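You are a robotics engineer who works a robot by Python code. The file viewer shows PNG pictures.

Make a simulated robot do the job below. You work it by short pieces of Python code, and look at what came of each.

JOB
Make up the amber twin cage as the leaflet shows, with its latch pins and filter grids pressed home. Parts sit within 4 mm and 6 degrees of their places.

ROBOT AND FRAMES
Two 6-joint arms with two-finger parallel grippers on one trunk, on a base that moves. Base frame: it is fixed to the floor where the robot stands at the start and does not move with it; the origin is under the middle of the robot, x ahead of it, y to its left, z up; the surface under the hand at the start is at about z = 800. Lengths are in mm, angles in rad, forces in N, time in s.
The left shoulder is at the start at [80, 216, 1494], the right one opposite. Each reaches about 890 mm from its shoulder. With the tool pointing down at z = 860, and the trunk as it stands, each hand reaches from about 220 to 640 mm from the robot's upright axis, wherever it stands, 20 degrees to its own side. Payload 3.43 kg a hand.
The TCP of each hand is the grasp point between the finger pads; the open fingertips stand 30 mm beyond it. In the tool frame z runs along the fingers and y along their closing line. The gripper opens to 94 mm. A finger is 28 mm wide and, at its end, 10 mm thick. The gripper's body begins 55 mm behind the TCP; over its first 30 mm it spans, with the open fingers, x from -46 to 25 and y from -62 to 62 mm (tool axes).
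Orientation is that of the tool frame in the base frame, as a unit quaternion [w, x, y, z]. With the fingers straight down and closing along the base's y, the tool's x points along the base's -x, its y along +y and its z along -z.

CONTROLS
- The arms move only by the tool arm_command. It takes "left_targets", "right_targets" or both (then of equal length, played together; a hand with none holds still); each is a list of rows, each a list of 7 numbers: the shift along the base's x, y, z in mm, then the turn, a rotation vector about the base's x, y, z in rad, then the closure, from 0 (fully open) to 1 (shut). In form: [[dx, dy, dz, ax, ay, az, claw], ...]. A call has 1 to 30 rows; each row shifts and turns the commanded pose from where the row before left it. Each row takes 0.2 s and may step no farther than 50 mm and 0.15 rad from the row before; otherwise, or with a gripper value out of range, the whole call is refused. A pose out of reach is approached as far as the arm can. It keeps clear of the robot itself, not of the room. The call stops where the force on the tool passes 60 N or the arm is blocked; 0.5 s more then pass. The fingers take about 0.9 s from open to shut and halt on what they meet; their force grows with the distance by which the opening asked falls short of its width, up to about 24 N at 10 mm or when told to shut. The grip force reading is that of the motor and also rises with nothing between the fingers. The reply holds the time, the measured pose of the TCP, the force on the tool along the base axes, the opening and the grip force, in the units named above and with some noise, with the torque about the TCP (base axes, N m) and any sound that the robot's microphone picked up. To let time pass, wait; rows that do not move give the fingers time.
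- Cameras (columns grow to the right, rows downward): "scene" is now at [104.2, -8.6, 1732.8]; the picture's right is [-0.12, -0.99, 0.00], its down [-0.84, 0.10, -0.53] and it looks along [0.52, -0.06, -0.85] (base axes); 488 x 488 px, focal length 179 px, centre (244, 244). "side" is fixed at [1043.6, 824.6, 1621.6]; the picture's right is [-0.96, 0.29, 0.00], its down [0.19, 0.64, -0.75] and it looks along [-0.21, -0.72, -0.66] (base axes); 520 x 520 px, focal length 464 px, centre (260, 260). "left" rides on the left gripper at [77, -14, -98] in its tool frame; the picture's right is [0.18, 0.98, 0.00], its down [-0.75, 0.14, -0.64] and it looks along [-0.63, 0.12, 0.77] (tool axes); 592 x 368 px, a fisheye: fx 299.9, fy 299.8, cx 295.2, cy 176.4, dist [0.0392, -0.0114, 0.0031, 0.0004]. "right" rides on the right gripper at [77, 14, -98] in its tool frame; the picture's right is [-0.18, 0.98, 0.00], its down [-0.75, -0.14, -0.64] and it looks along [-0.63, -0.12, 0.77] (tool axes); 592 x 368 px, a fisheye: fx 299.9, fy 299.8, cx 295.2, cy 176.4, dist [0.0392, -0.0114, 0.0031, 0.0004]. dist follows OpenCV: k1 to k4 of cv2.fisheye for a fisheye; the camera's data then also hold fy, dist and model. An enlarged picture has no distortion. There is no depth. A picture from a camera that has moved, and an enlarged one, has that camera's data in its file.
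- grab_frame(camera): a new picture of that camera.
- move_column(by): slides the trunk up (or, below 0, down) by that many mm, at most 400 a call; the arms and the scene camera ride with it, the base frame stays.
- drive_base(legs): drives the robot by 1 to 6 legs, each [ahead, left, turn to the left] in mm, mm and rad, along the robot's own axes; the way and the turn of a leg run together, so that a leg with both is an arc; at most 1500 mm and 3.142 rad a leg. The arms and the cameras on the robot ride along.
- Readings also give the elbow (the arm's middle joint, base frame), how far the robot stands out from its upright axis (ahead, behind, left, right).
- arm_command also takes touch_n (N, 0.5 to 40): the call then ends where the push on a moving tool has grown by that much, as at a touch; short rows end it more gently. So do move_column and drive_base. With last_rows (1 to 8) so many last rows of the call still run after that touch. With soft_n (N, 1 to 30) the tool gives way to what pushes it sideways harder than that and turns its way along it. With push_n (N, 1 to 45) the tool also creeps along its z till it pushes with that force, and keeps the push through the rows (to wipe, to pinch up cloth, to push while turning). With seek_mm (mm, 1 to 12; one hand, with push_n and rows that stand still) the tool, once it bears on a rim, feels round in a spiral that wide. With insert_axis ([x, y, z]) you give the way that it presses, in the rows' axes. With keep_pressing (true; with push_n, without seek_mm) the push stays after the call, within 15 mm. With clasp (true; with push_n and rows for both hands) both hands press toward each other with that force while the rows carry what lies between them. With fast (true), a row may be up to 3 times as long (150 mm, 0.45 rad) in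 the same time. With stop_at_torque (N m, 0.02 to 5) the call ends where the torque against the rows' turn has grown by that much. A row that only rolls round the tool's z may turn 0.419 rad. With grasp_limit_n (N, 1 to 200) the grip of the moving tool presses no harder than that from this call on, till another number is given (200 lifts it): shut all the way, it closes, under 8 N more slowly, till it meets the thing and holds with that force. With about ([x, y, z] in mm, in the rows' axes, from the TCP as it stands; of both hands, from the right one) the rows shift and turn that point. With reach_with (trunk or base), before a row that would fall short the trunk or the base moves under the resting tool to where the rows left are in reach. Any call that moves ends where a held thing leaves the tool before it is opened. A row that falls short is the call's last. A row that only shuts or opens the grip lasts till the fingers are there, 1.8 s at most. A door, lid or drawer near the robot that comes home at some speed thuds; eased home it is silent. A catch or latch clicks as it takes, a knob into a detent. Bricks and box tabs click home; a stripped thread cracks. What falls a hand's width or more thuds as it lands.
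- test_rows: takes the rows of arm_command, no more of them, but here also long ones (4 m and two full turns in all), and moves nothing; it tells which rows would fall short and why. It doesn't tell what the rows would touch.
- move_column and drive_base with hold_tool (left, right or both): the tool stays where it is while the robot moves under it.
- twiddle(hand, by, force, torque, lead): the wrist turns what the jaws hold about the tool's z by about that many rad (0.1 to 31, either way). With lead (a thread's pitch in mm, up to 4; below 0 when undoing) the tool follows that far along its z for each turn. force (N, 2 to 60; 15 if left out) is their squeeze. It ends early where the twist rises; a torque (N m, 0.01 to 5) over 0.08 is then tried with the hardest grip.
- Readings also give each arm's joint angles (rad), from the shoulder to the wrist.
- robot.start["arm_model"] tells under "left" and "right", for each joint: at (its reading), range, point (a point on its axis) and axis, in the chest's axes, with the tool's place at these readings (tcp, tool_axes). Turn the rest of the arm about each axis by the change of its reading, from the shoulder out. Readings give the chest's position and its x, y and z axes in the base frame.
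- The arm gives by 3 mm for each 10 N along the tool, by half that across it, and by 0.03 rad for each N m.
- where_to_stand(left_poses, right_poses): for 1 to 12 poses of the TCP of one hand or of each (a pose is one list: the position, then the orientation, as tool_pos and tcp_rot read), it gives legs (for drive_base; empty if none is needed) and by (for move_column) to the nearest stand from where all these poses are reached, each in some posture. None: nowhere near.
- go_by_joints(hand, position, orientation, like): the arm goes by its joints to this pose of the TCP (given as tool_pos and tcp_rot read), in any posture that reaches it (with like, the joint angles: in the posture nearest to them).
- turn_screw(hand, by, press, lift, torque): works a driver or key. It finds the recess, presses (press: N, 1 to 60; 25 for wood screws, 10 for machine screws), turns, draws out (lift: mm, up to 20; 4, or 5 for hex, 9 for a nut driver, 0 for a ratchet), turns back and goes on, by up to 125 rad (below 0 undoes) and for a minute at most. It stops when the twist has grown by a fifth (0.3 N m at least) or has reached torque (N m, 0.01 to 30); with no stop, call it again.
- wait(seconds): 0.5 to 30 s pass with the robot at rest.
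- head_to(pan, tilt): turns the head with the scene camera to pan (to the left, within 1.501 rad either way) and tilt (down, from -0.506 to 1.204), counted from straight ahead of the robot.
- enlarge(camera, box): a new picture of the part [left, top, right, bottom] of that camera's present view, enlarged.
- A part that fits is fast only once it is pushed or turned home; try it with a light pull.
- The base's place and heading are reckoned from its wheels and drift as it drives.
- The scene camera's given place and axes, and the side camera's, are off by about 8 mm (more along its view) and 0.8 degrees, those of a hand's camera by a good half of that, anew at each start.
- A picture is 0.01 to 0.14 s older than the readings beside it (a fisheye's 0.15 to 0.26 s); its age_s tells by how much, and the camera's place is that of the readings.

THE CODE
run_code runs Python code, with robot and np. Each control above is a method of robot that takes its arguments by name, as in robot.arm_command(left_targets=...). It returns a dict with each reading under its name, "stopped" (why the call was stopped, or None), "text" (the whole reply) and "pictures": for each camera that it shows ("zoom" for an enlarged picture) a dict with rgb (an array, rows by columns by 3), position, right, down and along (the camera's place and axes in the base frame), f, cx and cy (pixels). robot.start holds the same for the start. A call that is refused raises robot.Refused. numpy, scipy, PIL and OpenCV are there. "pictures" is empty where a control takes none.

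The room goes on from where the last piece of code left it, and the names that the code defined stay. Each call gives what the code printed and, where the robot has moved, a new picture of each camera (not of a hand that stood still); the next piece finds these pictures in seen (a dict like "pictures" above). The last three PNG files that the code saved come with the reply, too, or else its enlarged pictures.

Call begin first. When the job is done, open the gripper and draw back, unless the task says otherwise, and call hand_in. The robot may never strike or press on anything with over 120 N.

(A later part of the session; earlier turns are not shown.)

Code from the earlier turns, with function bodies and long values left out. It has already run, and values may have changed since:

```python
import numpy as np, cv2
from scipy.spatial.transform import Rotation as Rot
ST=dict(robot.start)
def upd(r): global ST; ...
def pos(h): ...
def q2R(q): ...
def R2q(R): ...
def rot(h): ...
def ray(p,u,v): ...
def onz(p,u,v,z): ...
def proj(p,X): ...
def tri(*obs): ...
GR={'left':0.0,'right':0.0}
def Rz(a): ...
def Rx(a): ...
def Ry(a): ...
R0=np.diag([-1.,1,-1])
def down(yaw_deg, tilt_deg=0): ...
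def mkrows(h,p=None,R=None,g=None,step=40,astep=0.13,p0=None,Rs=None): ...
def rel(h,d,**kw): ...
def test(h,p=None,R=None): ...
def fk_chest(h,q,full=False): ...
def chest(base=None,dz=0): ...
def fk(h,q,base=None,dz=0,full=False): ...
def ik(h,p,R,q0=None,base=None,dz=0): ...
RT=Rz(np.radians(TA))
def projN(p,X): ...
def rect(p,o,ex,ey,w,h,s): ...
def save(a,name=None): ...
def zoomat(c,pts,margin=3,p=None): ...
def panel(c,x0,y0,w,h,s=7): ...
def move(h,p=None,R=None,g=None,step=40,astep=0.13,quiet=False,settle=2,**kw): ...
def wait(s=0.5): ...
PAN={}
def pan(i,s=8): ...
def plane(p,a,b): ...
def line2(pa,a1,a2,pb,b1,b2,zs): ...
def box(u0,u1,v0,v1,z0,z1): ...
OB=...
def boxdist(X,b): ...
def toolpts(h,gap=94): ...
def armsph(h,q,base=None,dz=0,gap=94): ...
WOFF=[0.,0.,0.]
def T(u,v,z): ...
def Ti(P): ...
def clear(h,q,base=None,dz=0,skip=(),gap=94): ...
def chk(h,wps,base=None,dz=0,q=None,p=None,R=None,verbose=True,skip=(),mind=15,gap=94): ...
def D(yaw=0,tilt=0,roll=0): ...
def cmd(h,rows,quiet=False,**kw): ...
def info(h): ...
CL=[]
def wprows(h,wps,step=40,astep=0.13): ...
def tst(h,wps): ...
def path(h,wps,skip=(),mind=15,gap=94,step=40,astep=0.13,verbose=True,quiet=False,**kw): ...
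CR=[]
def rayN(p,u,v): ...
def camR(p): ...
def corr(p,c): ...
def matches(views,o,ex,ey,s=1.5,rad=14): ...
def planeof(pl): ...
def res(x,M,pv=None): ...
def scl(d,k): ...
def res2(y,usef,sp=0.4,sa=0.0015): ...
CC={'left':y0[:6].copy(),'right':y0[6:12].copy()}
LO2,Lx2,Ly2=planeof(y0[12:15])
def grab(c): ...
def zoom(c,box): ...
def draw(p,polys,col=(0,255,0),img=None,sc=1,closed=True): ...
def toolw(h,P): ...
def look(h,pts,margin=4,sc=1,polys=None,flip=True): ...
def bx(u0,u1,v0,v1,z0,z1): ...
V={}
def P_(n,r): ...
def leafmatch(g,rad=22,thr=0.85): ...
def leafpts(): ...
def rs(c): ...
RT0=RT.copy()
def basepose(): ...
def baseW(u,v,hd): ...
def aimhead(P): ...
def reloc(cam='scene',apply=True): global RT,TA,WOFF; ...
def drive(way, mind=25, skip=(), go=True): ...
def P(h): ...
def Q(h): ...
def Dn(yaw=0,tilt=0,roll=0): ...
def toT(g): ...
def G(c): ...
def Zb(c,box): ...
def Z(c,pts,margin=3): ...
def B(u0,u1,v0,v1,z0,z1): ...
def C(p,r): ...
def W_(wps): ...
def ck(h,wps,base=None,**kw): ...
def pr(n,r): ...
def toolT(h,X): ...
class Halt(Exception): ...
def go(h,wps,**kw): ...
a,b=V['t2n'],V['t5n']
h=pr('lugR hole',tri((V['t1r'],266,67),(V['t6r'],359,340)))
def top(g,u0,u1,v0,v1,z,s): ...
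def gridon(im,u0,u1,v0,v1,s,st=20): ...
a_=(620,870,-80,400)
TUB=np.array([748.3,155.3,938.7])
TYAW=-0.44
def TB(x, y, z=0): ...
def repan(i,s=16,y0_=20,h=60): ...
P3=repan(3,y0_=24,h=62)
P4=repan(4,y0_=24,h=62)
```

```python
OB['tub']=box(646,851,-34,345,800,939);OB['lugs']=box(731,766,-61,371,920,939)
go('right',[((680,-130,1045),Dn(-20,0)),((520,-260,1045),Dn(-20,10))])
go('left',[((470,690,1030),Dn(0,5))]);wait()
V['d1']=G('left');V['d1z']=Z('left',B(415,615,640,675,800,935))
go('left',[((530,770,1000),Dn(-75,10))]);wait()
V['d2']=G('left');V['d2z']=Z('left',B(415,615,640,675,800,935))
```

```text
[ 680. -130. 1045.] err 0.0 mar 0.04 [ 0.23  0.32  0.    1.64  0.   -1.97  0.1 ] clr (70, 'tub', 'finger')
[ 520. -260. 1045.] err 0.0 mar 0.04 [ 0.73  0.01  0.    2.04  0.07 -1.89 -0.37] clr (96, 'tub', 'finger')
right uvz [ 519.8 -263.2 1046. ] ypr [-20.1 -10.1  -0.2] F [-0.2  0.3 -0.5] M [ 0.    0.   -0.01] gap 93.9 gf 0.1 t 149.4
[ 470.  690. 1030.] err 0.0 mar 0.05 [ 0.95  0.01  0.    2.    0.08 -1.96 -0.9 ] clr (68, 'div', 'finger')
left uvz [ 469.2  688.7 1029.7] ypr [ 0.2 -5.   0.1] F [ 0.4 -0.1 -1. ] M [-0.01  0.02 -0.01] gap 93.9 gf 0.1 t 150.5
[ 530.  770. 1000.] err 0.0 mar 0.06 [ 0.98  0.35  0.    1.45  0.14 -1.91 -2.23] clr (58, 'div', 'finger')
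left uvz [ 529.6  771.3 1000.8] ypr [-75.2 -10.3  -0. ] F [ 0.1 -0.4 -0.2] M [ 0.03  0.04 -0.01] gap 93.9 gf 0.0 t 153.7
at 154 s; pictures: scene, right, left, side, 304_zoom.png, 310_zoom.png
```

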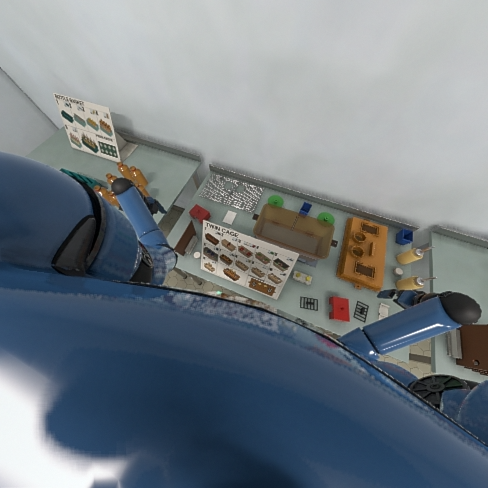

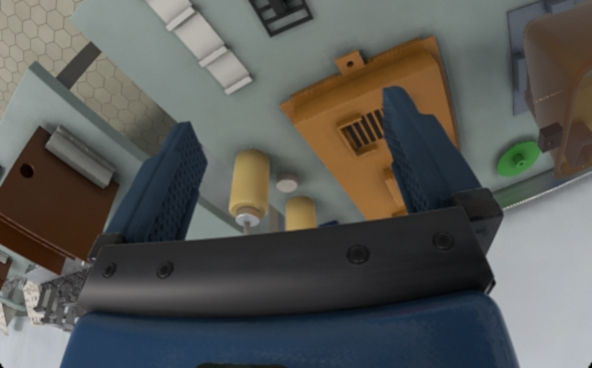

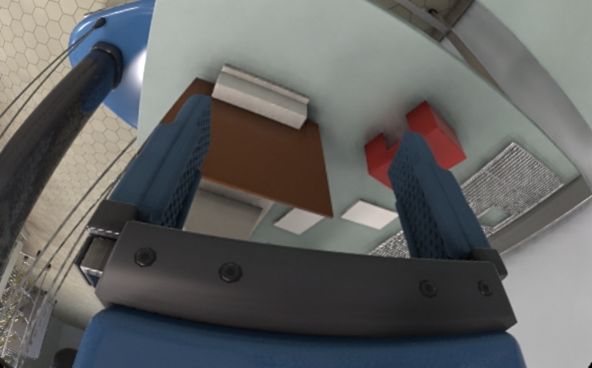

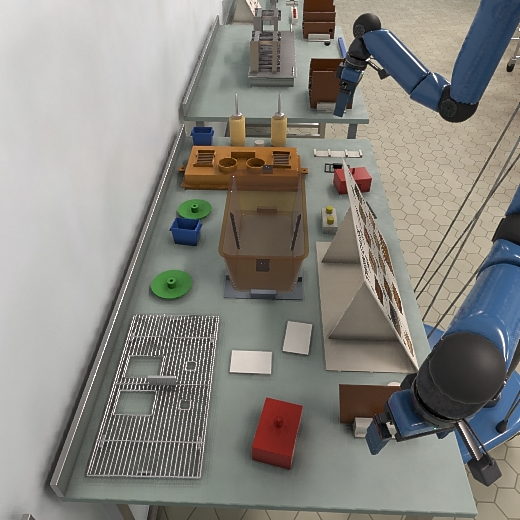

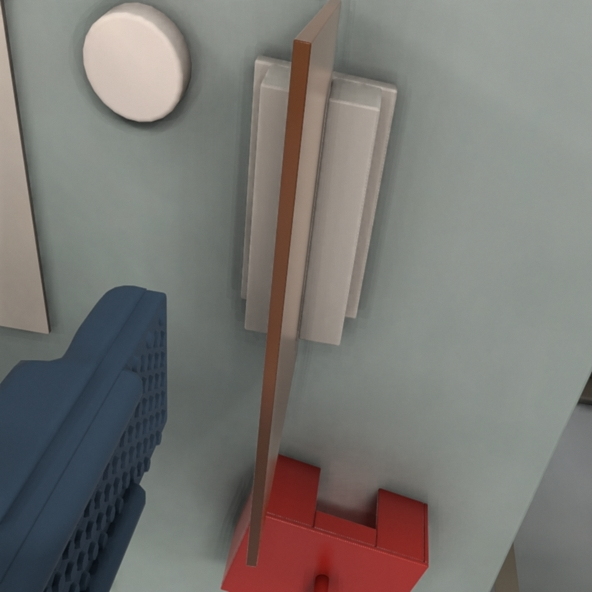

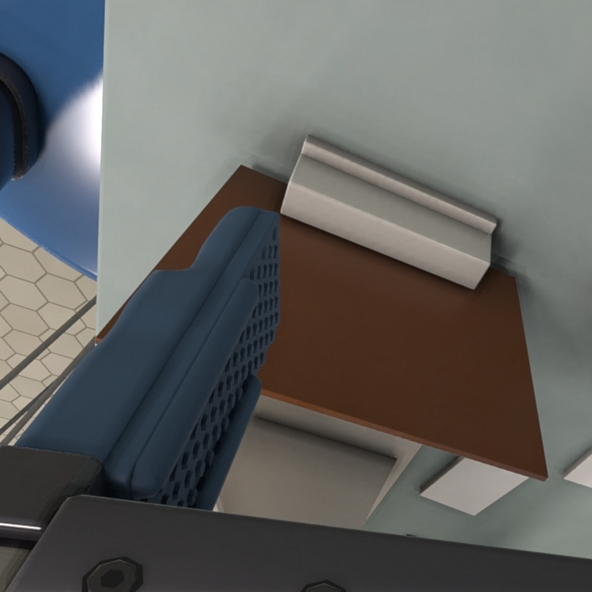

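```python
a,b=V['d1z'],V['d2z']
n1=pr('near top',tri((a,311,42),(b,96,339)));f1=pr('far top',tri((a,257,565),(b,548,476)));pr('near bot',tri((a,340,1),(b,241,166)))
pr('-v',onz(a,293,40,n1[2]));pr('-v',onz(a,247,564,f1[2]));pr('+v',onz(a,311,42,n1[2]));pr('+v',onz(a,257,565,f1[2]))
o,d=ray(b,516,277);pr('far bot',o+d*(f1[1]-o[1])/d[1])
pr('holder',tri((a,341,345),(b,474,289)))
pr('puck',onz(a,133,62,818.5))
s_=Zb('side',[350,320,520,500])
tp=toolpts('left')
im=draw(s_,[[x] for x in toolT('left',tp[:-1,:3])],sc=1.6);im=draw(s_,[[x] for x in toolT('left',[[77,-14,-98],[84,-16,-108]])],img=im,sc=1.6,col=(255,0,0));save(im)
```

```text
near top [431.5 658.6 932.5] [0.1, 0.1]
far top [610.9 657.5 931.5] [0.5, 0.5]
near bot [447.3 658.3 809.3] [0.3, 0.3]
-v [432.  654.6 932.5]
-v [611.9 653.5 931.5]
+v [431.6 658.5 932.5]
+v [611.7 657.3 931.5]
far bot [595.5 657.5 808. ]
holder [561.6 676.3 852.3] [2.5, 2.5]
puck [477.9 587.6 818.5]
at 154 s; pictures: v020.png
```

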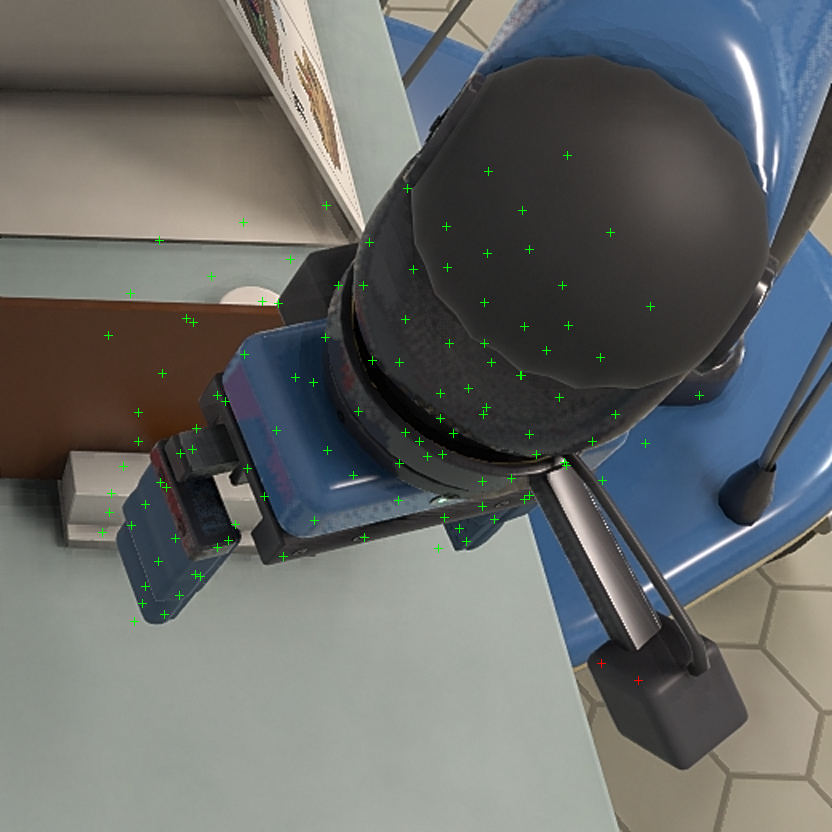

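```python
def toolpts(h,gap=94):
    s=-1 if h=='left' else 1
    Pp=[]
    for x in(-46,-22,0,25):
        for y in np.linspace(-62,62,6):
            for z in(-55,-85,-120): Pp.append([x,y if x>-30 else y*0.55,z,0])
    for sg in(-1,1):
        for x in(-14,14):
            for z,t in((30,10),(10,14),(-10,18),(-35,18),(-55,18)):
                Pp.append([x,sg*gap/2,z,0]);Pp.append([x,sg*(gap/2+t),z,0])
    Pp.append([87,s*16,-112,26])
    return np.array(Pp,float)
def fine(h,p,R,n=3,tol=0.35,atol=0.12,quiet=False,**kw):
    p=np.array(p,float)
    for i in range(n):
        e=p-P(h);a=np.degrees(np.linalg.norm(Rot.from_matrix(R@Q(h).T).as_rotvec()))
        if np.linalg.norm(e)<tol and a<atol: break
        r=move(h,T(*p),RT@R,quiet=True,settle=3,**kw)
        if r['stopped']: break
    if not quiet: info(h)
def gp(gapmm): return float(np.clip(1-gapmm/94.,0,1))
def grip(h,g,n=1,**kw):
    return cmd(h,[[0,0,0,0,0,0,float(g)]]*n,**kw)
Rd=Dn(-0.35,12);Ri=Dn(TYAW,12)
ck('left',[((521.8,656,1000),Rd),((521.8,656,917),Rd),((521.8,656,1030),Rd),((700,656,1060),Rd),((748,560,1075),Ri),((748.3,155.3,1075),Ri),((748.3,155.3,919),Ri)],skip=('div','tub'),gap=30)
grip('left',gp(36))
go('left',[((521.8,680,1000),Rd),((521.8,656,985),Rd)],gap=36,skip=('div',));fine('left',(521.8,656,975),Rd)
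z=Z('left',B(470,615,630,680,900,960));save(draw(z,[[(431.8,656.6,932.3),(611.8,655.4,931.7)]]))
```

```text
[ 522.  656. 1000.] err 0.0 mar 0.10 [ 0.82 -0.04  0.    1.94  0.15 -1.76 -0.77] clr (59, 'leaf', 'body')
[522. 656. 917.] err 0.0 mar 0.34 [ 0.82 -0.06  0.    1.7   0.15 -1.5  -0.81] clr (54, 'leaf', 'body')
[ 522.  656. 1030.] err 0.0 mar 0.16 [ 0.82 -0.02  0.    2.02  0.16 -1.85 -0.75] clr (54, 'leaf', 'body')
[ 700.  656. 1060.] err 0.0 mar 0.16 [ 0.55  0.38  0.    1.58  0.11 -1.78 -0.5 ] clr (60, 'leaf', 'body')
[ 748.  560. 1075.] err 0.0 mar 0.21 [ 0.33  0.41  0.    1.59  0.07 -1.8  -0.29] clr (69, 'leaf', 'fore')
[ 748.  155. 1075.] err 0.0 mar 0.18 [-0.49  0.53  0.    1.38 -0.1  -1.73  0.48] clr (66, 'leaf', 'fore')
[748. 155. 919.] err 0.0 mar 0.36 [-0.49  0.54  0.    0.88 -0.11 -1.24  0.53] clr (-6, 'lugs', 'finger')
left uvz [528.  770.7 999.7] ypr [-75.1 -10.1  -0.1] F [ 0.1  0.  -0.3] M [-0.01  0.04  0.01] gap 36.0 gf 0.1 t 155.2
[ 522.  680. 1000.] err 0.0 mar 0.10 [ 0.87  0.01  0.    1.89  0.16 -1.76 -0.82] clr (81, 'leaf', 'body')
[522. 656. 985.] err 0.0 mar 0.30 [ 0.82 -0.04  0.    1.9   0.15 -1.71 -0.78] clr (56, 'leaf', 'body')
left uvz [522.4 658.  984.5] ypr [ -0.8 -12.1   0.3] F [-0.5 -0.8 -0.2] M [-0.    0.01  0.02] gap 36.0 gf 0.0 t 158.3
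left uvz [523.  654.6 974.3] ypr [ -0.2 -12.1  -0.2] F [ 0.5 -0.9 -0.8] M [-0.   -0.02 -0.01] gap 36.0 gf 0.1 t 161.0
at 161 s; pictures: scene, left, side, v021.png
```

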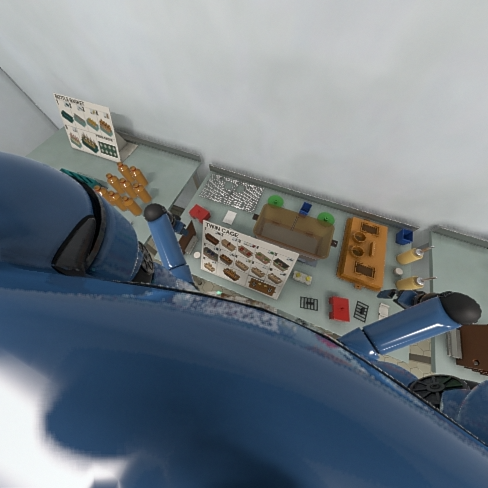

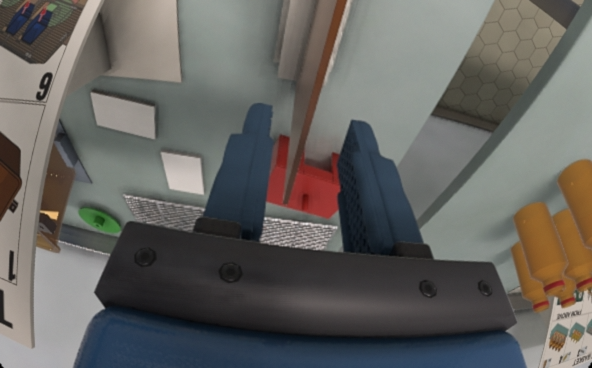

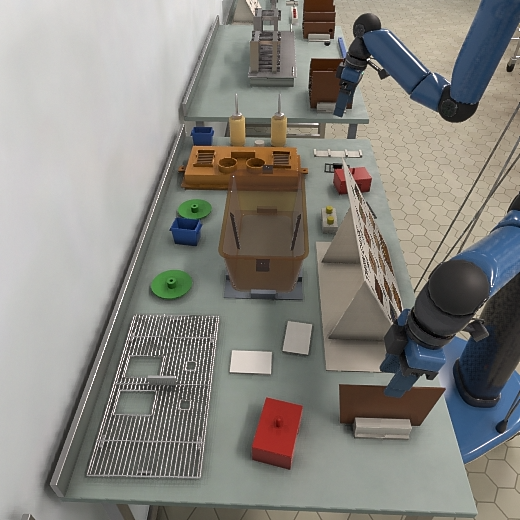

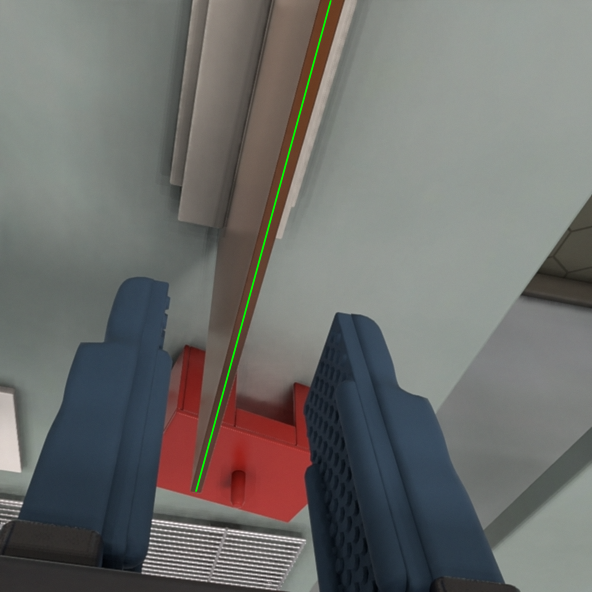

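```python
def stepT(h,d,rv=(0,0,0),n=1,settle=2,quiet=True,g=None,**kw):
    g=GR[h] if g is None else g
    d=RT@np.array(d,float)/n;rv=RT@np.radians(np.array(rv,float))/n
    return cmd(h,[[*map(float,d),*map(float,rv),g]]*n+[[0,0,0,0,0,0,g]]*settle,quiet=quiet,**kw)
def ypr(h): return Rot.from_matrix(Q(h)@R0.T).as_euler('ZYX',degrees=True)
for d in [(0,0,0),(0,0,0),(0,.5,0),(0,.5,0),(0,.5,0),(0,.5,0),(0,.5,0),(0,-.5,0),(0,-.5,0),(0,-.5,0),(0,-.5,0),(0,0,0),(0,0,2),(0,0,2),(0,0,-2),(0,0,-2)]:
    stepT('left',d);print(d,P('left').round(1),ypr('left').round(2),np.array(ST['left_joint angles']),ST['clock'])
```

```text
(0, 0, 0) [523.1 654.6 974.4] [ -0.25 -12.13  -0.17] [ 0.827 -0.049  0.     1.874  0.159 -1.679 -0.782] 161.7
(0, 0, 0) [523.  654.6 974.3] [ -0.25 -12.13  -0.17] [ 0.827 -0.049  0.     1.874  0.159 -1.679 -0.782] 162.4
(0, 0.5, 0) [523.  654.6 974.3] [ -0.25 -12.13  -0.17] [ 0.827 -0.049  0.     1.874  0.159 -1.679 -0.782] 163.1
(0, 0.5, 0) [523.1 654.6 974.3] [ -0.25 -12.13  -0.17] [ 0.827 -0.049  0.     1.874  0.159 -1.679 -0.782] 163.8
(0, 0.5, 0) [522.  655.8 973.3] [ -0.23 -12.15  -0.29] [ 0.826 -0.047  0.     1.871  0.159 -1.677 -0.782] 164.5
(0, 0.5, 0) [521.7 656.3 975.7] [ -0.25 -12.13  -0.17] [ 0.829 -0.047  0.     1.873  0.159 -1.679 -0.785] 165.4
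(0, 0.5, 0) [522.8 656.6 974.7] [ -0.25 -12.13  -0.17] [ 0.827 -0.045  0.     1.873  0.159 -1.681 -0.784] 166.1
(0, -0.5, 0) [522.2 656.7 976. ] [ -0.25 -12.13  -0.17] [ 0.827 -0.045  0.     1.874  0.159 -1.682 -0.784] 166.8
(0, -0.5, 0) [522.2 656.8 976. ] [ -0.25 -12.13  -0.17] [ 0.827 -0.045  0.     1.874  0.159 -1.682 -0.784] 167.5
(0, -0.5, 0) [526.2 658.  974.6] [ -0.25 -12.16  -0.29] [ 0.827 -0.044  0.     1.871  0.159 -1.681 -0.782] 168.2
(0, -0.5, 0) [522.3 655.2 975.6] [ -0.25 -12.13  -0.17] [ 0.826 -0.047  0.     1.876  0.159 -1.682 -0.78 ] 168.9
(0, 0, 0) [522.4 655.3 975.6] [ -0.25 -12.13  -0.17] [ 0.826 -0.047  0.     1.876  0.159 -1.682 -0.78 ] 169.6
(0, 0, 2) [524.5 654.5 977.5] [ -0.12 -12.15  -0.3 ] [ 0.826 -0.045  0.     1.883  0.159 -1.691 -0.778] 170.3
(0, 0, 2) [523.1 656.4 979.1] [ -0.37 -12.27  -0.25] [ 0.824 -0.044  0.     1.888  0.159 -1.696 -0.777] 171.0
(0, 0, -2) [523.1 656.5 978.6] [ -0.38 -12.25  -0.14] [ 0.826 -0.047  0.     1.887  0.159 -1.693 -0.778] 171.7
(0, 0, -2) [523.2 656.8 977.1] [ -0.37 -12.27  -0.25] [ 0.827 -0.047  0.     1.88   0.159 -1.686 -0.782] 172.4
at 172 s; pictures: scene, side
```

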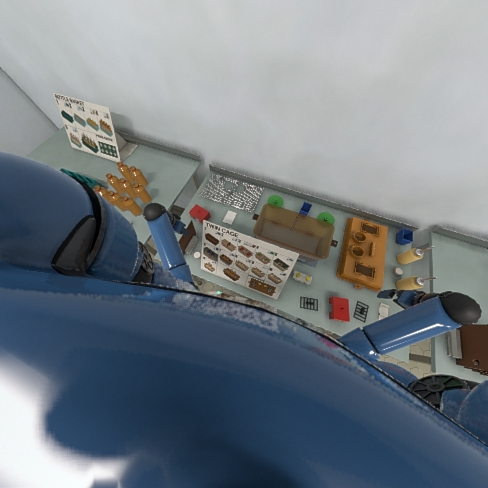

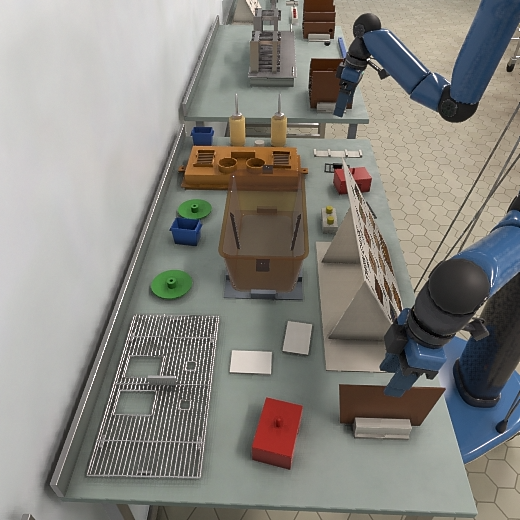

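```python
def FK(h): 
    p,R=fk(h,ST[h+'_joint angles']);return Ti(p),RT.T@R
logs=[]
for d in [(0,0,0),(0,.5,0),(0,.5,0),(0,-.5,0),(0,-.5,0),(0,-.5,0),(0,-.5,0),(0,.5,0),(0,.5,0),(0,0,1),(0,0,-1),(0,0,1),(0,0,-1)]:
    stepT('left',d);wait(0.5);g=G('left');logs.append((d,P('left'),FK('left')[0],g,np.array(ST['chest position']),ST['robot x, y, heading']))
g0=logs[0][3];gr0=cv2.cvtColor(g0['rgb'],cv2.COLOR_RGB2GRAY)
mk=np.zeros_like(gr0);mk[5:100,90:340]=1;mk[90:190,85:200]=1
pts=cv2.goodFeaturesToTrack(gr0,40,0.02,6,mask=mk)
for d,p,f,g,c,b in logs:
    q,st_,_=cv2.calcOpticalFlowPyrLK(gr0,cv2.cvtColor(g['rgb'],cv2.COLOR_RGB2GRAY),pts,None,winSize=(15,15))
    X0=np.array([onz(g0,*x,803) for x in pts[:,0]+.5]);X1=np.array([onz(g,*x,803) for x in q[:,0]+.5])
    print(d,'read',(p-logs[0][1]).round(1),'fk',(f-logs[0][2]).round(1),'cam',(g['position']-g0['position']).round(1),'apparent shift',np.median(X1-X0,0)[:2].round(1),c,b)
```

```text
(0, 0, 0) read [0. 0. 0.] fk [0. 0. 0.] cam [0. 0. 0.] apparent shift [0. 0.] [ 218.3  136.3 1494.6] [217.9, 134.5, -0.349]
(0, 0.5, 0) read [ 0.2 -0.  -0.2] fk [ 0.3 -0.2 -0.6] cam [ 0.1 -0.1 -0.3] apparent shift [-0. -0.] [ 218.3  136.3 1494.6] [217.9, 134.5, -0.349]
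(0, 0.5, 0) read [ 1.1 -0.4 -1.5] fk [ 0.1  1.1 -0.6] cam [-0.6  0.3  0.1] apparent shift [-0.1 -0.9] [ 218.3  136.3 1494.6] [217.9, 134.5, -0.349]
(0, -0.5, 0) read [ 0.  -0.4 -1.4] fk [ 0.4 -0.1 -1.3] cam [ 1.4 -0.7 -2. ] apparent shift [-0.7  0.2] [ 218.3  136.3 1494.6] [217.9, 134.5, -0.349]
(0, -0.5, 0) read [ 0.6 -1.4 -2.7] fk [ 1.1 -1.  -1.3] cam [ 1.2 -0.8 -1.8] apparent shift [-0.2  1. ] [ 218.3  136.3 1494.6] [217.9, 134.5, -0.349]
(0, -0.5, 0) read [-0.4 -2.  -1.3] fk [-0.6 -1.6 -2.1] cam [ 1.3 -1.4 -2.2] apparent shift [0.7 1.1] [ 218.2  136.3 1494.6] [217.9, 134.5, -0.349]
(0, -0.5, 0) read [-0.3 -2.  -1.3] fk [-0.5 -1.5 -2.1] cam [ 1.3 -1.4 -2.2] apparent shift [0.4 0.9] [ 218.3  136.3 1494.6] [217.9, 134.5, -0.349]
(0, 0.5, 0) read [-0.3 -2.  -1.3] fk [-0.5 -1.5 -2.1] cam [ 1.3 -1.4 -2.2] apparent shift [0.4 1.3] [ 218.3  136.3 1494.6] [217.9, 134.5, -0.349]
(0, 0.5, 0) read [-0.3 -2.  -1.3] fk [-0.5 -1.5 -2.1] cam [ 1.3 -1.4 -2.2] apparent shift [0.3 0.5] [ 218.3  136.3 1494.6] [217.9, 134.5, -0.349]
(0, 0, 1) read [-0.3 -2.  -1.3] fk [-0.5 -1.5 -2.1] cam [ 1.3 -1.4 -2.2] apparent shift [0.4 0.6] [ 218.3  136.3 1494.6] [217.9, 134.5, -0.349]
(0, 0, -1) read [-0.3 -2.  -1.3] fk [-0.5 -1.5 -2.1] cam [ 1.3 -1.4 -2.2] apparent shift [0.5 0.7] [ 218.3  136.3 1494.6] [217.9, 134.5, -0.349]
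(0, 0, 1) read [ 0.2 -0.3 -2.7] fk [-0.2 -0.8 -2. ] cam [-0.3 -0.  -0.4] apparent shift [ 0.8 -0. ] [ 218.3  136.3 1494.6] [217.9, 134.5, -0.349]
(0, 0, -1) read [ 0.2 -0.3 -2.7] fk [-0.2 -0.8 -2. ] cam [-0.3 -0.  -0.4] apparent shift [ 0.8 -0.1] [ 218.3  136.3 1494.6] [217.9, 134.5, -0.349]
at 188 s; pictures: scene, side
```

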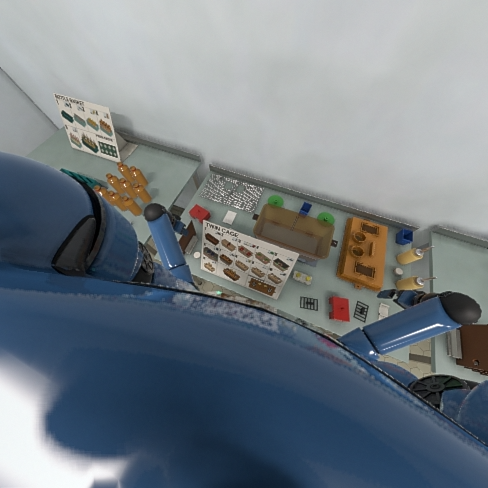

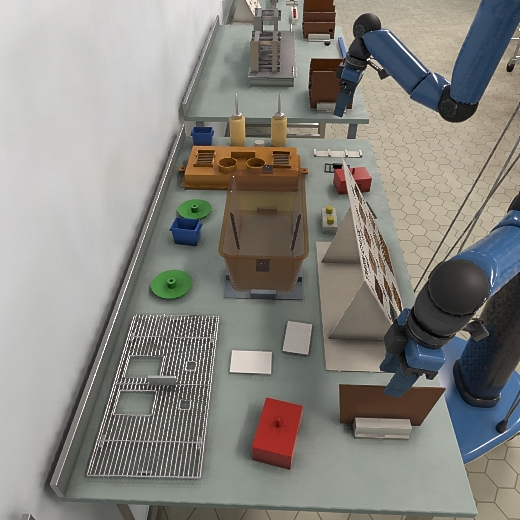

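```python
for d,p,f,g,c,b in logs:
    q,st_,_=cv2.calcOpticalFlowPyrLK(gr0,cv2.cvtColor(g['rgb'],cv2.COLOR_RGB2GRAY),pts,None,winSize=(15,15))
    X0=np.array([onz(g0,*x,803) for x in pts[:,0]+.5]);X1=np.array([onz(g0,*x,803) for x in q[:,0]+.5])
    print(d,'read',(p-logs[0][1]).round(1),'cam',(g['position']-g0['position']).round(1),'camrot',np.degrees(Rot.from_matrix(camR(g)@camR(g0).T).as_rotvec()).round(2),'view moved',-np.median(X1-X0,0)[:2].round(1))
```

```text
(0, 0, 0) read [0. 0. 0.] cam [0. 0. 0.] camrot [-0. -0.  0.] view moved [-0. -0.]
(0, 0.5, 0) read [ 0.2 -0.  -0.2] cam [ 0.1 -0.1 -0.3] camrot [ 0. -0.  0.] view moved [-0.   0.1]
(0, 0.5, 0) read [ 1.1 -0.4 -1.5] cam [-0.6  0.3  0.1] camrot [0.02 0.   0.01] view moved [-0.5  1.3]
(0, -0.5, 0) read [ 0.  -0.4 -1.4] cam [ 1.4 -0.7 -2. ] camrot [ 0.08  0.05 -0.03] view moved [-0.3  0.5]
(0, -0.5, 0) read [ 0.6 -1.4 -2.7] cam [ 1.2 -0.8 -1.8] camrot [ 0.04 -0.03  0.05] view moved [-0.  -0.3]
(0, -0.5, 0) read [-0.4 -2.  -1.3] cam [ 1.3 -1.4 -2.2] camrot [ 0.03 -0.03  0.04] view moved [-0.9 -0.8]
(0, -0.5, 0) read [-0.3 -2.  -1.3] cam [ 1.3 -1.4 -2.2] camrot [ 0.04 -0.02  0.04] view moved [-1.  -0.7]
(0, 0.5, 0) read [-0.3 -2.  -1.3] cam [ 1.3 -1.4 -2.2] camrot [ 0.04 -0.02  0.04] view moved [-0.6 -1.2]
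(0, 0.5, 0) read [-0.3 -2.  -1.3] cam [ 1.3 -1.4 -2.2] camrot [ 0.03 -0.02  0.05] view moved [-0.8 -0.2]
(0, 0, 1) read [-0.3 -2.  -1.3] cam [ 1.3 -1.4 -2.2] camrot [ 0.04 -0.02  0.04] view moved [-1.  -0.3]
(0, 0, -1) read [-0.3 -2.  -1.3] cam [ 1.3 -1.4 -2.2] camrot [ 0.04 -0.02  0.05] view moved [-1.1 -0.6]
(0, 0, 1) read [ 0.2 -0.3 -2.7] cam [-0.3 -0.  -0.4] camrot [ 0.03  0.01 -0.03] view moved [-1.7  0.3]
(0, 0, -1) read [ 0.2 -0.3 -2.7] cam [-0.3 -0.  -0.4] camrot [ 0.03  0.01 -0.03] view moved [-1.7  0.3]
at 188 s; pictures: none, as the robot has not moved
```

```python
def rawT(g):
    return np.array(g['position']),camR(g)
MNT={}
for h,S0 in(('left',CL),('right',CR)):
    ts=[];Rs=[]
    for g in S0: p,R=g['tool'];ts.append((g['position']-p)@R);Rs.append(R.T@camR(g))
    extra=[g for g in list(V.values())+[l[3] for l in logs[::3]] if g.get('cam')==h and 'tool' in g and g.get('model')=='fisheye']
    for g in extra:
        p,R=g['tool'];Rc=camR(g)@Rot.from_rotvec(CC[h][3:]).as_matrix().T;pc=g['position']-Rc@CC[h][:3];ts.append((pc-p)@R);Rs.append(R.T@Rc)
    Rm=Rot.from_matrix(Rs).mean();MNT[h]=(np.mean(ts,0),Rm.as_matrix())
    print(h,len(ts),np.mean(ts,0),np.std(ts,0),np.degrees((Rot.from_matrix(Rs)*Rm.inv()).as_rotvec().std(0)));print(Rm.as_matrix().T)
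def toolfrom(g,h):
    Rc=camR(g)@Rot.from_rotvec(CC[h][3:]).as_matrix().T;pc=g['position']-Rc@CC[h][:3]
    R=Rc@MNT[h][1].T;U,_,Vt=np.linalg.svd(R);R=U@Vt;return pc-R@MNT[h][0],R
def toT(g):
    q=dict(g)
    if g.get('cam')=='side': Rm,off=RT0,np.zeros(3)
    else: Rm,off=RT,np.array(WOFF)
    q['position']=(np.array(g['position'])-off)@Rm
    for k in('right','down','along'): q[k]=np.array(g[k])@Rm
    if g.get('cam') in('left','right'): q['tool']=toolfrom(q,g['cam'])
    return q
def intool(g,X): p,R=g['tool'];return (np.array(X,float)-p)@R
def fromtool(g,X): p,R=g['tool'];return np.array(X,float)@R.T+p
ims=[]
for h in('left','right'):
    z=Zb(h,[160,60,440,240]);gg=ST[h+'_finger_gap']/2
    polys=[fromtool(z,[[-14,s*gg,30],[14,s*gg,30],[14,s*(gg+10),30],[-14,s*(gg+10),30]]) for s in(-1,1)]+[fromtool(z,[[-14,s*gg,30],[14,s*gg,30],[14,s*gg,-30],[-14,s*gg,-30]]) for s in(-1,1)]
    ims.append(draw(z,polys,sc=1.3))
save(np.hstack(ims))
```

```text
left 17 [ 76.966 -13.824 -98.093] [0.804 0.689 0.945] [0.071 0.071 0.074]
[[ 0.185  0.983 -0.001]
 [-0.753  0.141 -0.642]
 [-0.631  0.119  0.766]]
right 15 [ 76.953  14.338 -97.337] [0.556 0.653 0.91 ] [0.085 0.078 0.069]
[[-0.184  0.983  0.   ]
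 [-0.753 -0.141 -0.642]
 [-0.631 -0.118  0.766]]
at 188 s; pictures: v022.png
```

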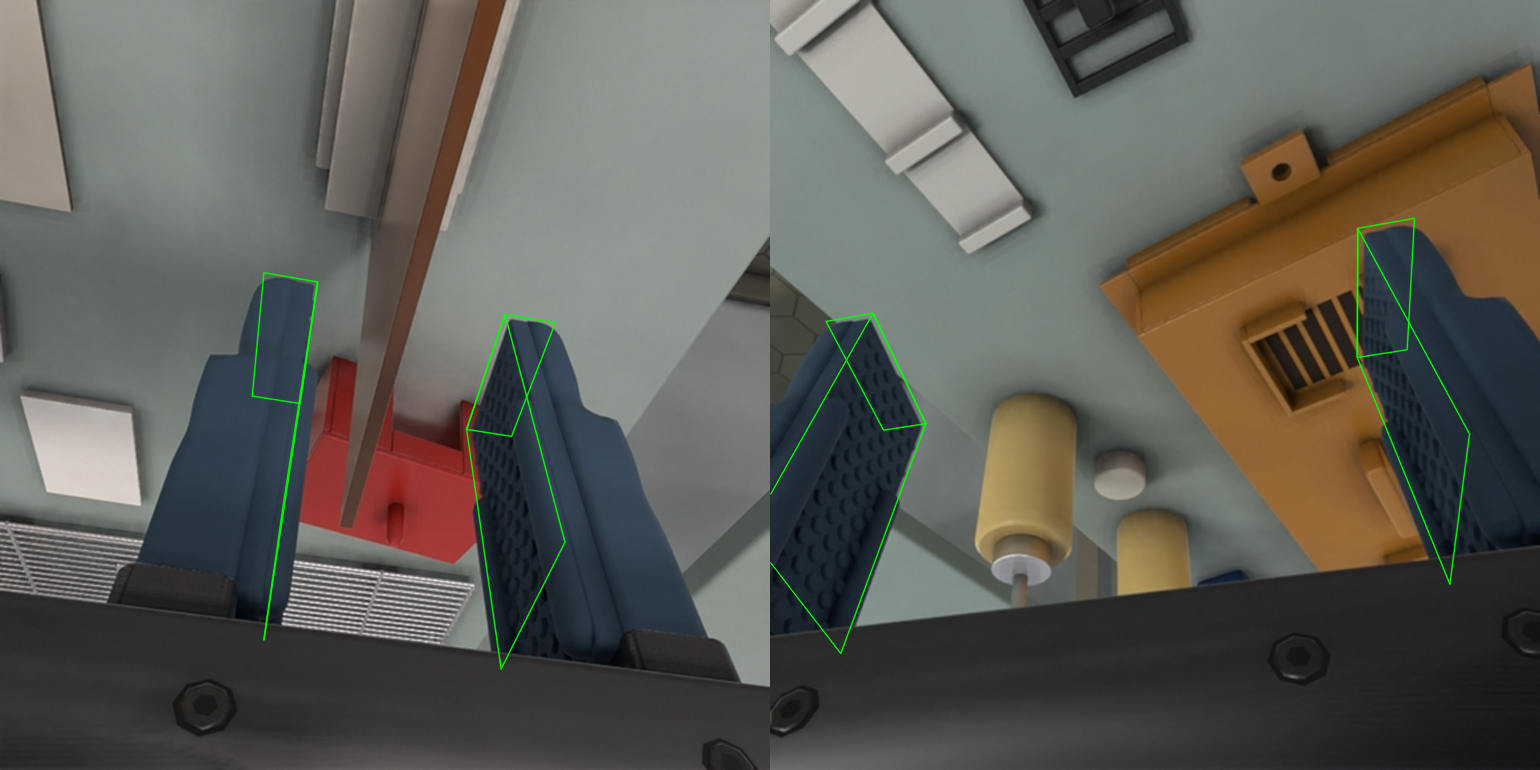

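```python
MNT['left']=(np.array([76.96,-14.07,-97.75]),MNT['left'][1]);MNT['right']=(np.array([76.96,14.07,-97.75]),MNT['right'][1])
EST={}
def meas(h,r=None):
    p=np.array(ST[h+'_tool_pos'],float);R=q2R(ST[h+'_tcp_rot'])
    g=(r or {}).get('pictures',{}).get(h)
    if g is None: g=robot.grab_frame(camera=h)['pictures'][h]
    Rc=camR(g)@MNT[h][1].T;U,_,Vt=np.linalg.svd(Rc);Rc=U@Vt;pc=np.array(g['position'])-Rc@MNT[h][0]
    return 0.3*p+0.7*pc,Rot.from_rotvec(0.3*Rot.from_matrix(R@Rc.T).as_rotvec()).as_matrix()@Rc
def resetE(h,r=None):
    p,R=meas(h,r);EST[h]=dict(p=p,R=R,n=1,mp=p,mR=R)
def pos(h): return EST[h]['p'].copy()
def rot(h): return EST[h]['R'].copy()
def Pm(h): return Ti(EST[h]['mp'])
def Qm(h): return RT.T@EST[h]['mR']
def F(h): return np.array(ST[h+'_contact_force'])@RT
def Mo(h): return np.array(ST[h+'_moment'])@RT
def eul(R): return Rot.from_matrix(R@R0.T).as_euler('ZYX',degrees=True)
def info(h):
    print(h,'cmd',P(h).round(1),'meas',Pm(h).round(1),'ypr',eul(Qm(h)).round(1),'F',F(h).round(1),'M',Mo(h).round(2),'gap',ST[h+'_finger_gap'],'gf',ST[h+'_grasp_force'],'t',ST['clock'])
SKIP=('clock','left_','right_','trunk travel','robot x','stands out','chest ','head pan','at ','left joints allow','right joints allow')
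def extra(r):
    e=[l for l in r['text'].split('\n') if not any(l.startswith(s) for s in SKIP)]
    if e: print('  |',' | '.join(e))
def cmd(h,rows,quiet=False,**kw):
    r=None
    for i in range(0,len(rows),30):
        rr=rows[i:i+30]
        r=upd(robot.arm_command(**{h+'_targets':rr},**kw));GR[h]=rr[-1][6]
        if 'out of reach' in r['text'] and not r['stopped']: r['stopped']='reach'
        E=EST[h]
        if r['stopped'] or any(k in kw for k in('push_n','soft_n','seek_mm','about','reach_with')): resetE(h,r)
        else:
            moved=False
            for x in rr:
                E['p']=E['p']+x[:3];E['R']=Rot.from_rotvec(x[3:6]).as_matrix()@E['R'];moved|=bool(np.linalg.norm(x[:3])>2 or np.linalg.norm(x[3:6])>0.02)
            E['mp'],E['mR']=meas(h,r)
            settled=len(rr)>1 and not any(rr[-1][:6])
            if moved and settled and np.linalg.norm(np.array(ST[h+'_contact_force'])-F0[h])<3:
                E['n']=min(E['n']+1,4);k=1/E['n']
                E['p']=E['p']+k*(E['mp']-E['p']);E['R']=Rot.from_rotvec(k*Rot.from_matrix(E['mR']@E['R'].T).as_rotvec()).as_matrix()@E['R']
        extra(r)
        if r['stopped']: print('STOPPED:',r['stopped']);quiet=False;break
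    if not quiet: info(h)
    return r
F0={'left':np.zeros(3),'right':np.zeros(3)}
def wait(s=0.5):
    r=upd(robot.wait(seconds=s));extra(r);return r
def mv(h,p=None,R=None,**kw): return move(h,None if p is None else T(*p),None if R is None else RT@R,**kw)
for h in('left','right'): resetE(h);info(h)
r=mv('left',(521.8,656,965),Rd);print(r['pictures'].keys())
r=mv('left',(521.8,656,917),Rd,step=10,touch_n=5)
```

```text
left cmd [522.4 656.4 976. ] meas [522.4 656.4 976. ] ypr [ -0.3 -12.2  -0.3] F [-0.6  0.3 -1. ] M [-0.01 -0.   -0.02] gap 36.0 gf 0.1 t 188.0
right cmd [ 519.3 -263.4 1045.2] meas [ 519.3 -263.4 1045.2] ypr [-20.1 -10.   -0.2] F [ 0.1 -0.2  0.7] M [ 0.02  0.02 -0.02] gap 93.9 gf 0.1 t 188.0
left cmd [521.8 655.2 964.8] meas [521.9 654.5 964.7] ypr [ -0.4 -12.1   0.3] F [ 0.2 -0.3 -0.3] M [ 0.04 -0.01 -0.02] gap 36.0 gf 0.0 t 188.7
dict_keys([])
left cmd [521.7 656.  917. ] meas [521.4 655.9 917. ] ypr [ -0.3 -12.1   0.2] F [ 0.4  0.3 -0.6] M [0.02 0.01 0.02] gap 36.0 gf 0.1 t 191.2
at 191 s; pictures: scene, left, side
```

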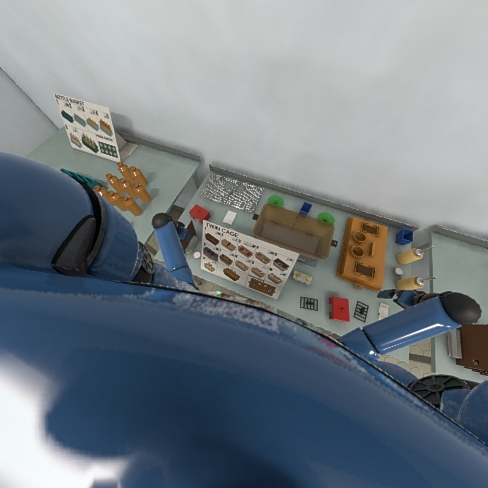

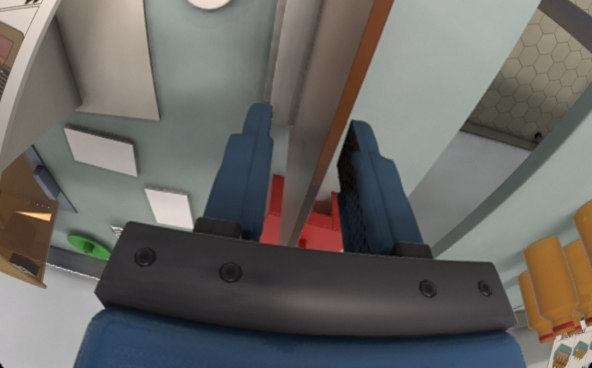

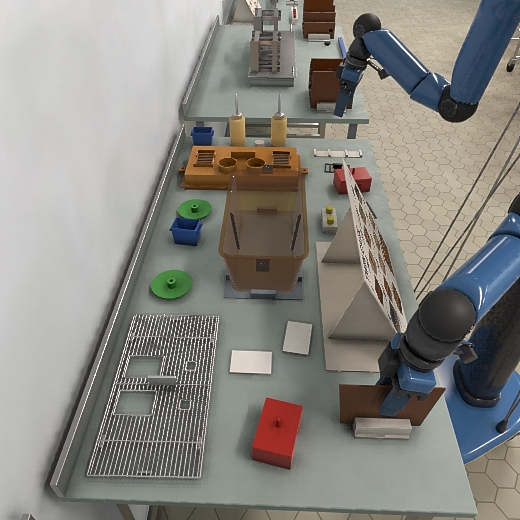

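```python
grip('left',gp(10));grip('left',1.0,2)
mv('left',(521.8,656,935),Rd,step=6,touch_n=8)
mv('left',(521.8,656,1030),Rd,step=20)
wait(0.8);print(F('left'))
z=Zb('left',[200,0,460,260]);zs=Zb('side',[330,260,520,450])
```

```text
left cmd [521.7 656.  917. ] meas [521.  656.  916.8] ypr [ -0.3 -12.    0.2] F [ 0.1 -0.2 -1.1] M [0.02 0.04 0.  ] gap 10.1 gf 0.1 t 192.2
left cmd [521.7 656.  917. ] meas [520.6 655.7 916.4] ypr [ -0.3 -12.    0.2] F [-0.7  1.4  0.3] M [0.01 0.   0.  ] gap 8.0 gf 24.3 t 193.2
left cmd [521.9 655.8 934.9] meas [522.3 655.4 934.5] ypr [ -0.4 -12.    0.3] F [-0.6 -0.3 -0.2] M [ 0.02 -0.02  0.  ] gap 8.0 gf 24.0 t 194.5
left cmd [ 521.9  656.  1030.2] meas [ 522.3  655.9 1030.7] ypr [ -0.3 -11.8  -0.1] F [ 0.8 -1.3 -1.7] M [ 0.02 -0.    0.02] gap 8.0 gf 24.0 t 196.0
[-0.032  0.095 -1.   ]
at 197 s; pictures: scene, left, side, 397_zoom.png, 398_zoom.png
```

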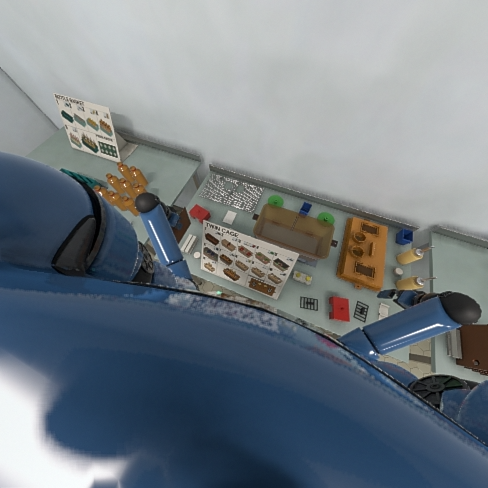

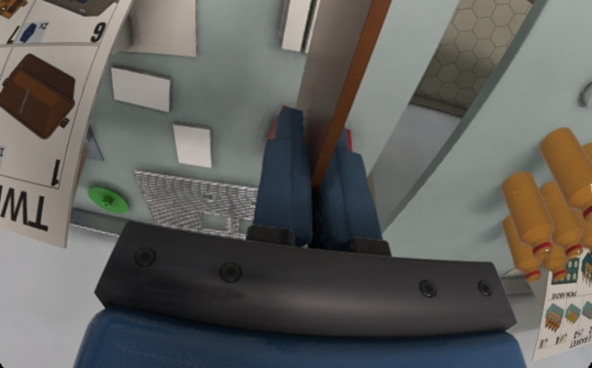

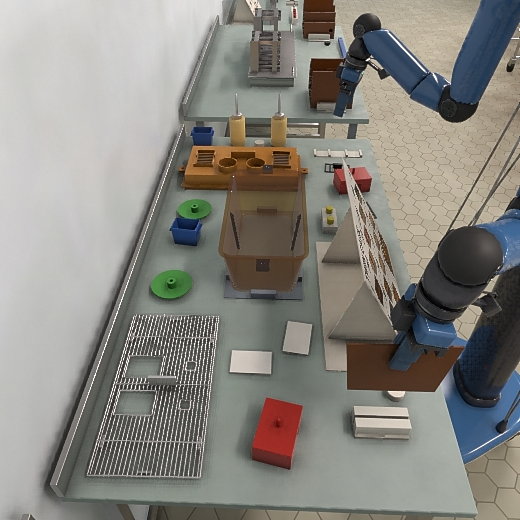

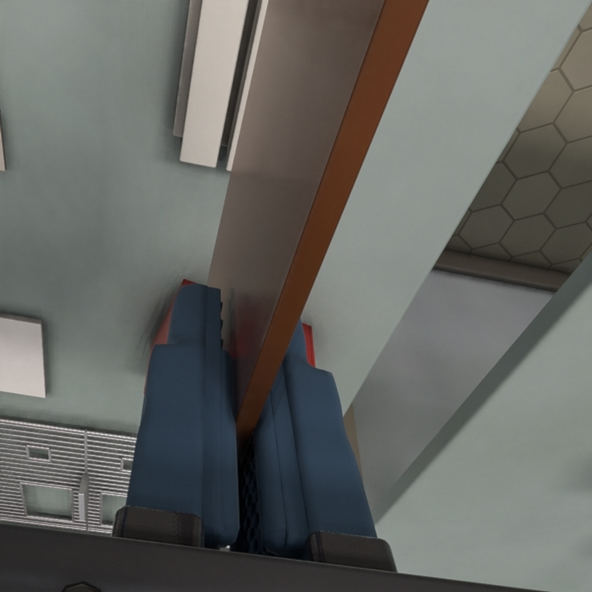

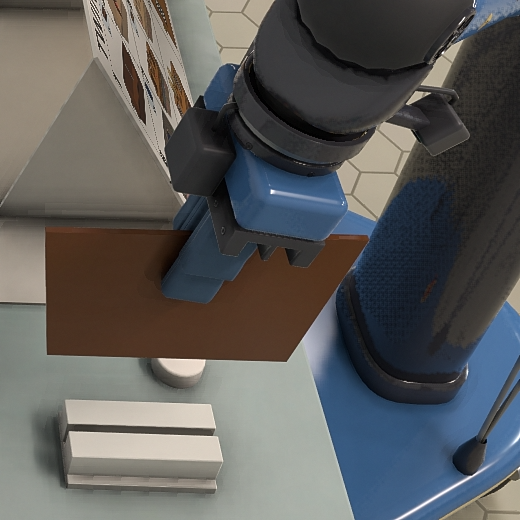

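```python
del OB['div'];OB['divh']=box(478,566,632,681,800,835)
F0['left']=np.array([0,0,-1.])
go('left',[((700,656,1060),Rd),((748,560,1075),Ri),((748.3,155.3,1075),Ri)],gap=8,step=30)
mv('left',(748.3,155.3,1010),Ri,step=10,touch_n=4)
wait()
V['i1']=Z('left',B(790,850,135,175,880,945))
aimhead(T(748,155,900));wait();V['i1s']=Z('scene',B(650,850,100,210,810,1030))
```

```text
[ 700.  656. 1060.] err 0.0 mar 0.15 [ 0.55  0.38  0.    1.58  0.11 -1.78 -0.5 ] clr (60, 'leaf', 'body')
[ 748.  560. 1075.] err 0.0 mar 0.21 [ 0.33  0.41  0.    1.59  0.07 -1.8  -0.29] clr (69, 'leaf', 'fore')
[ 748.  155. 1075.] err 0.0 mar 0.18 [-0.49  0.53  0.    1.38 -0.1  -1.73  0.48] clr (66, 'leaf', 'fore')
left cmd [ 748.   155.6 1075.6] meas [ 747.2  156.4 1077.5] ypr [ -0.2 -11.8  -0.2] F [-0.3 -0.  -1.1] M [ 0.04 -0.02 -0.01] gap 8.0 gf 24.4 t 202.5
left cmd [ 748.7  155.3 1009.7] meas [ 749.9  155.3 1008.6] ypr [ -0.3 -11.9   0. ] F [ 0.2 -0.3 -1.7] M [ 0.04  0.   -0.02] gap 8.0 gf 23.2 t 205.7
at 208 s; pictures: scene, left, side, 407_zoom.png, 411_zoom.png
```

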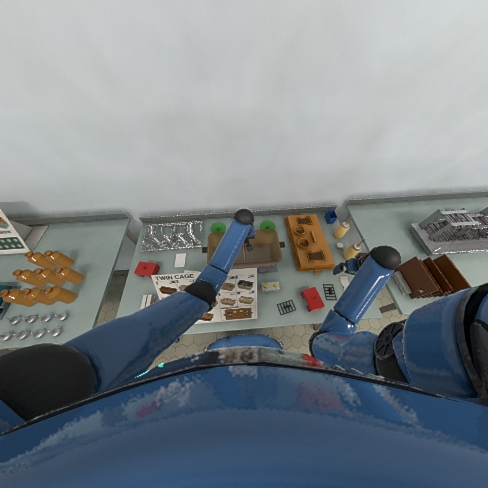

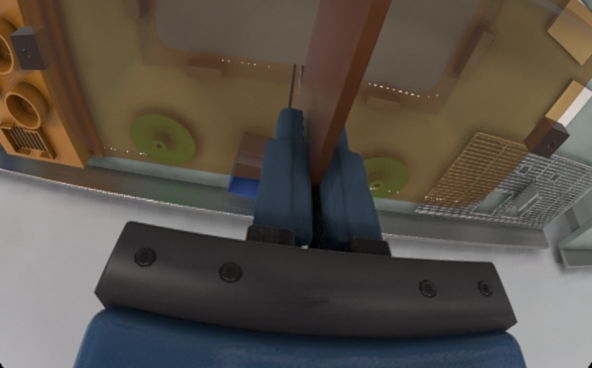

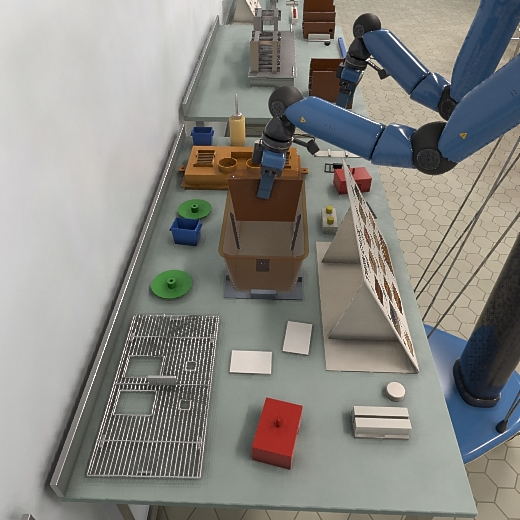

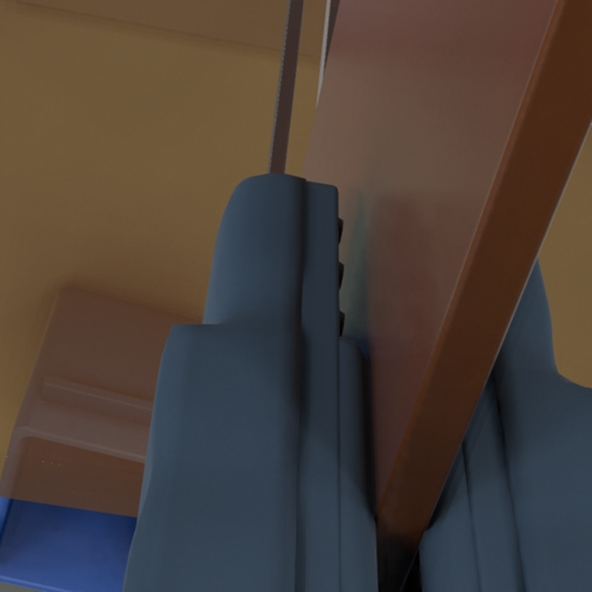

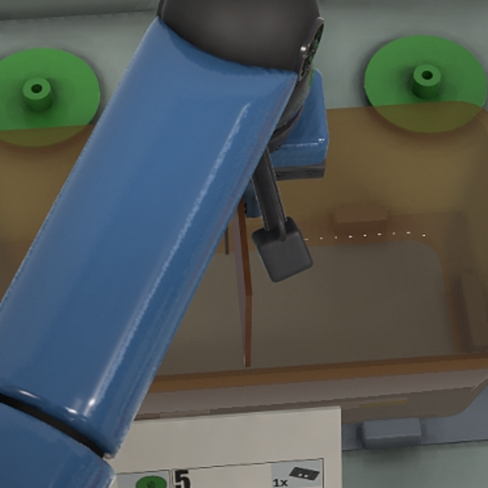

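```python
DIVt=(np.array([(431.8,656.6,932.3),(611.8,655.4,931.7),(595.6,655.5,808.5),(447.6,656.5,808.8)])-[521.7,656,917])@Rd
def ribs(side):
    out=[]
    for x in(2.85,5.85,-2.85,-5.85): out.append([TB(x,side*66.8,-127.3),TB(x,side*80,-23.7),TB(x,side*89,-13.7)])
    return out
def showdiv(box=[265,20,365,140]):
    z=Zb('left',box)
    im=cv2.convertScaleAbs(z['rgb'],alpha=1.7);z2=dict(z);z2['rgb']=im
    a=draw(z2,ribs(1),closed=False,sc=1.2);a=draw(z2,[fromtool(z,DIVt+[0,-2,0])],img=a,sc=1.2,col=(255,255,0))
    save(np.hstack([cv2.resize(im,None,fx=1.2,fy=1.2,interpolation=cv2.INTER_CUBIC),a]));return z
z=showdiv()
```

```text
at 208 s; pictures: v023.png
```

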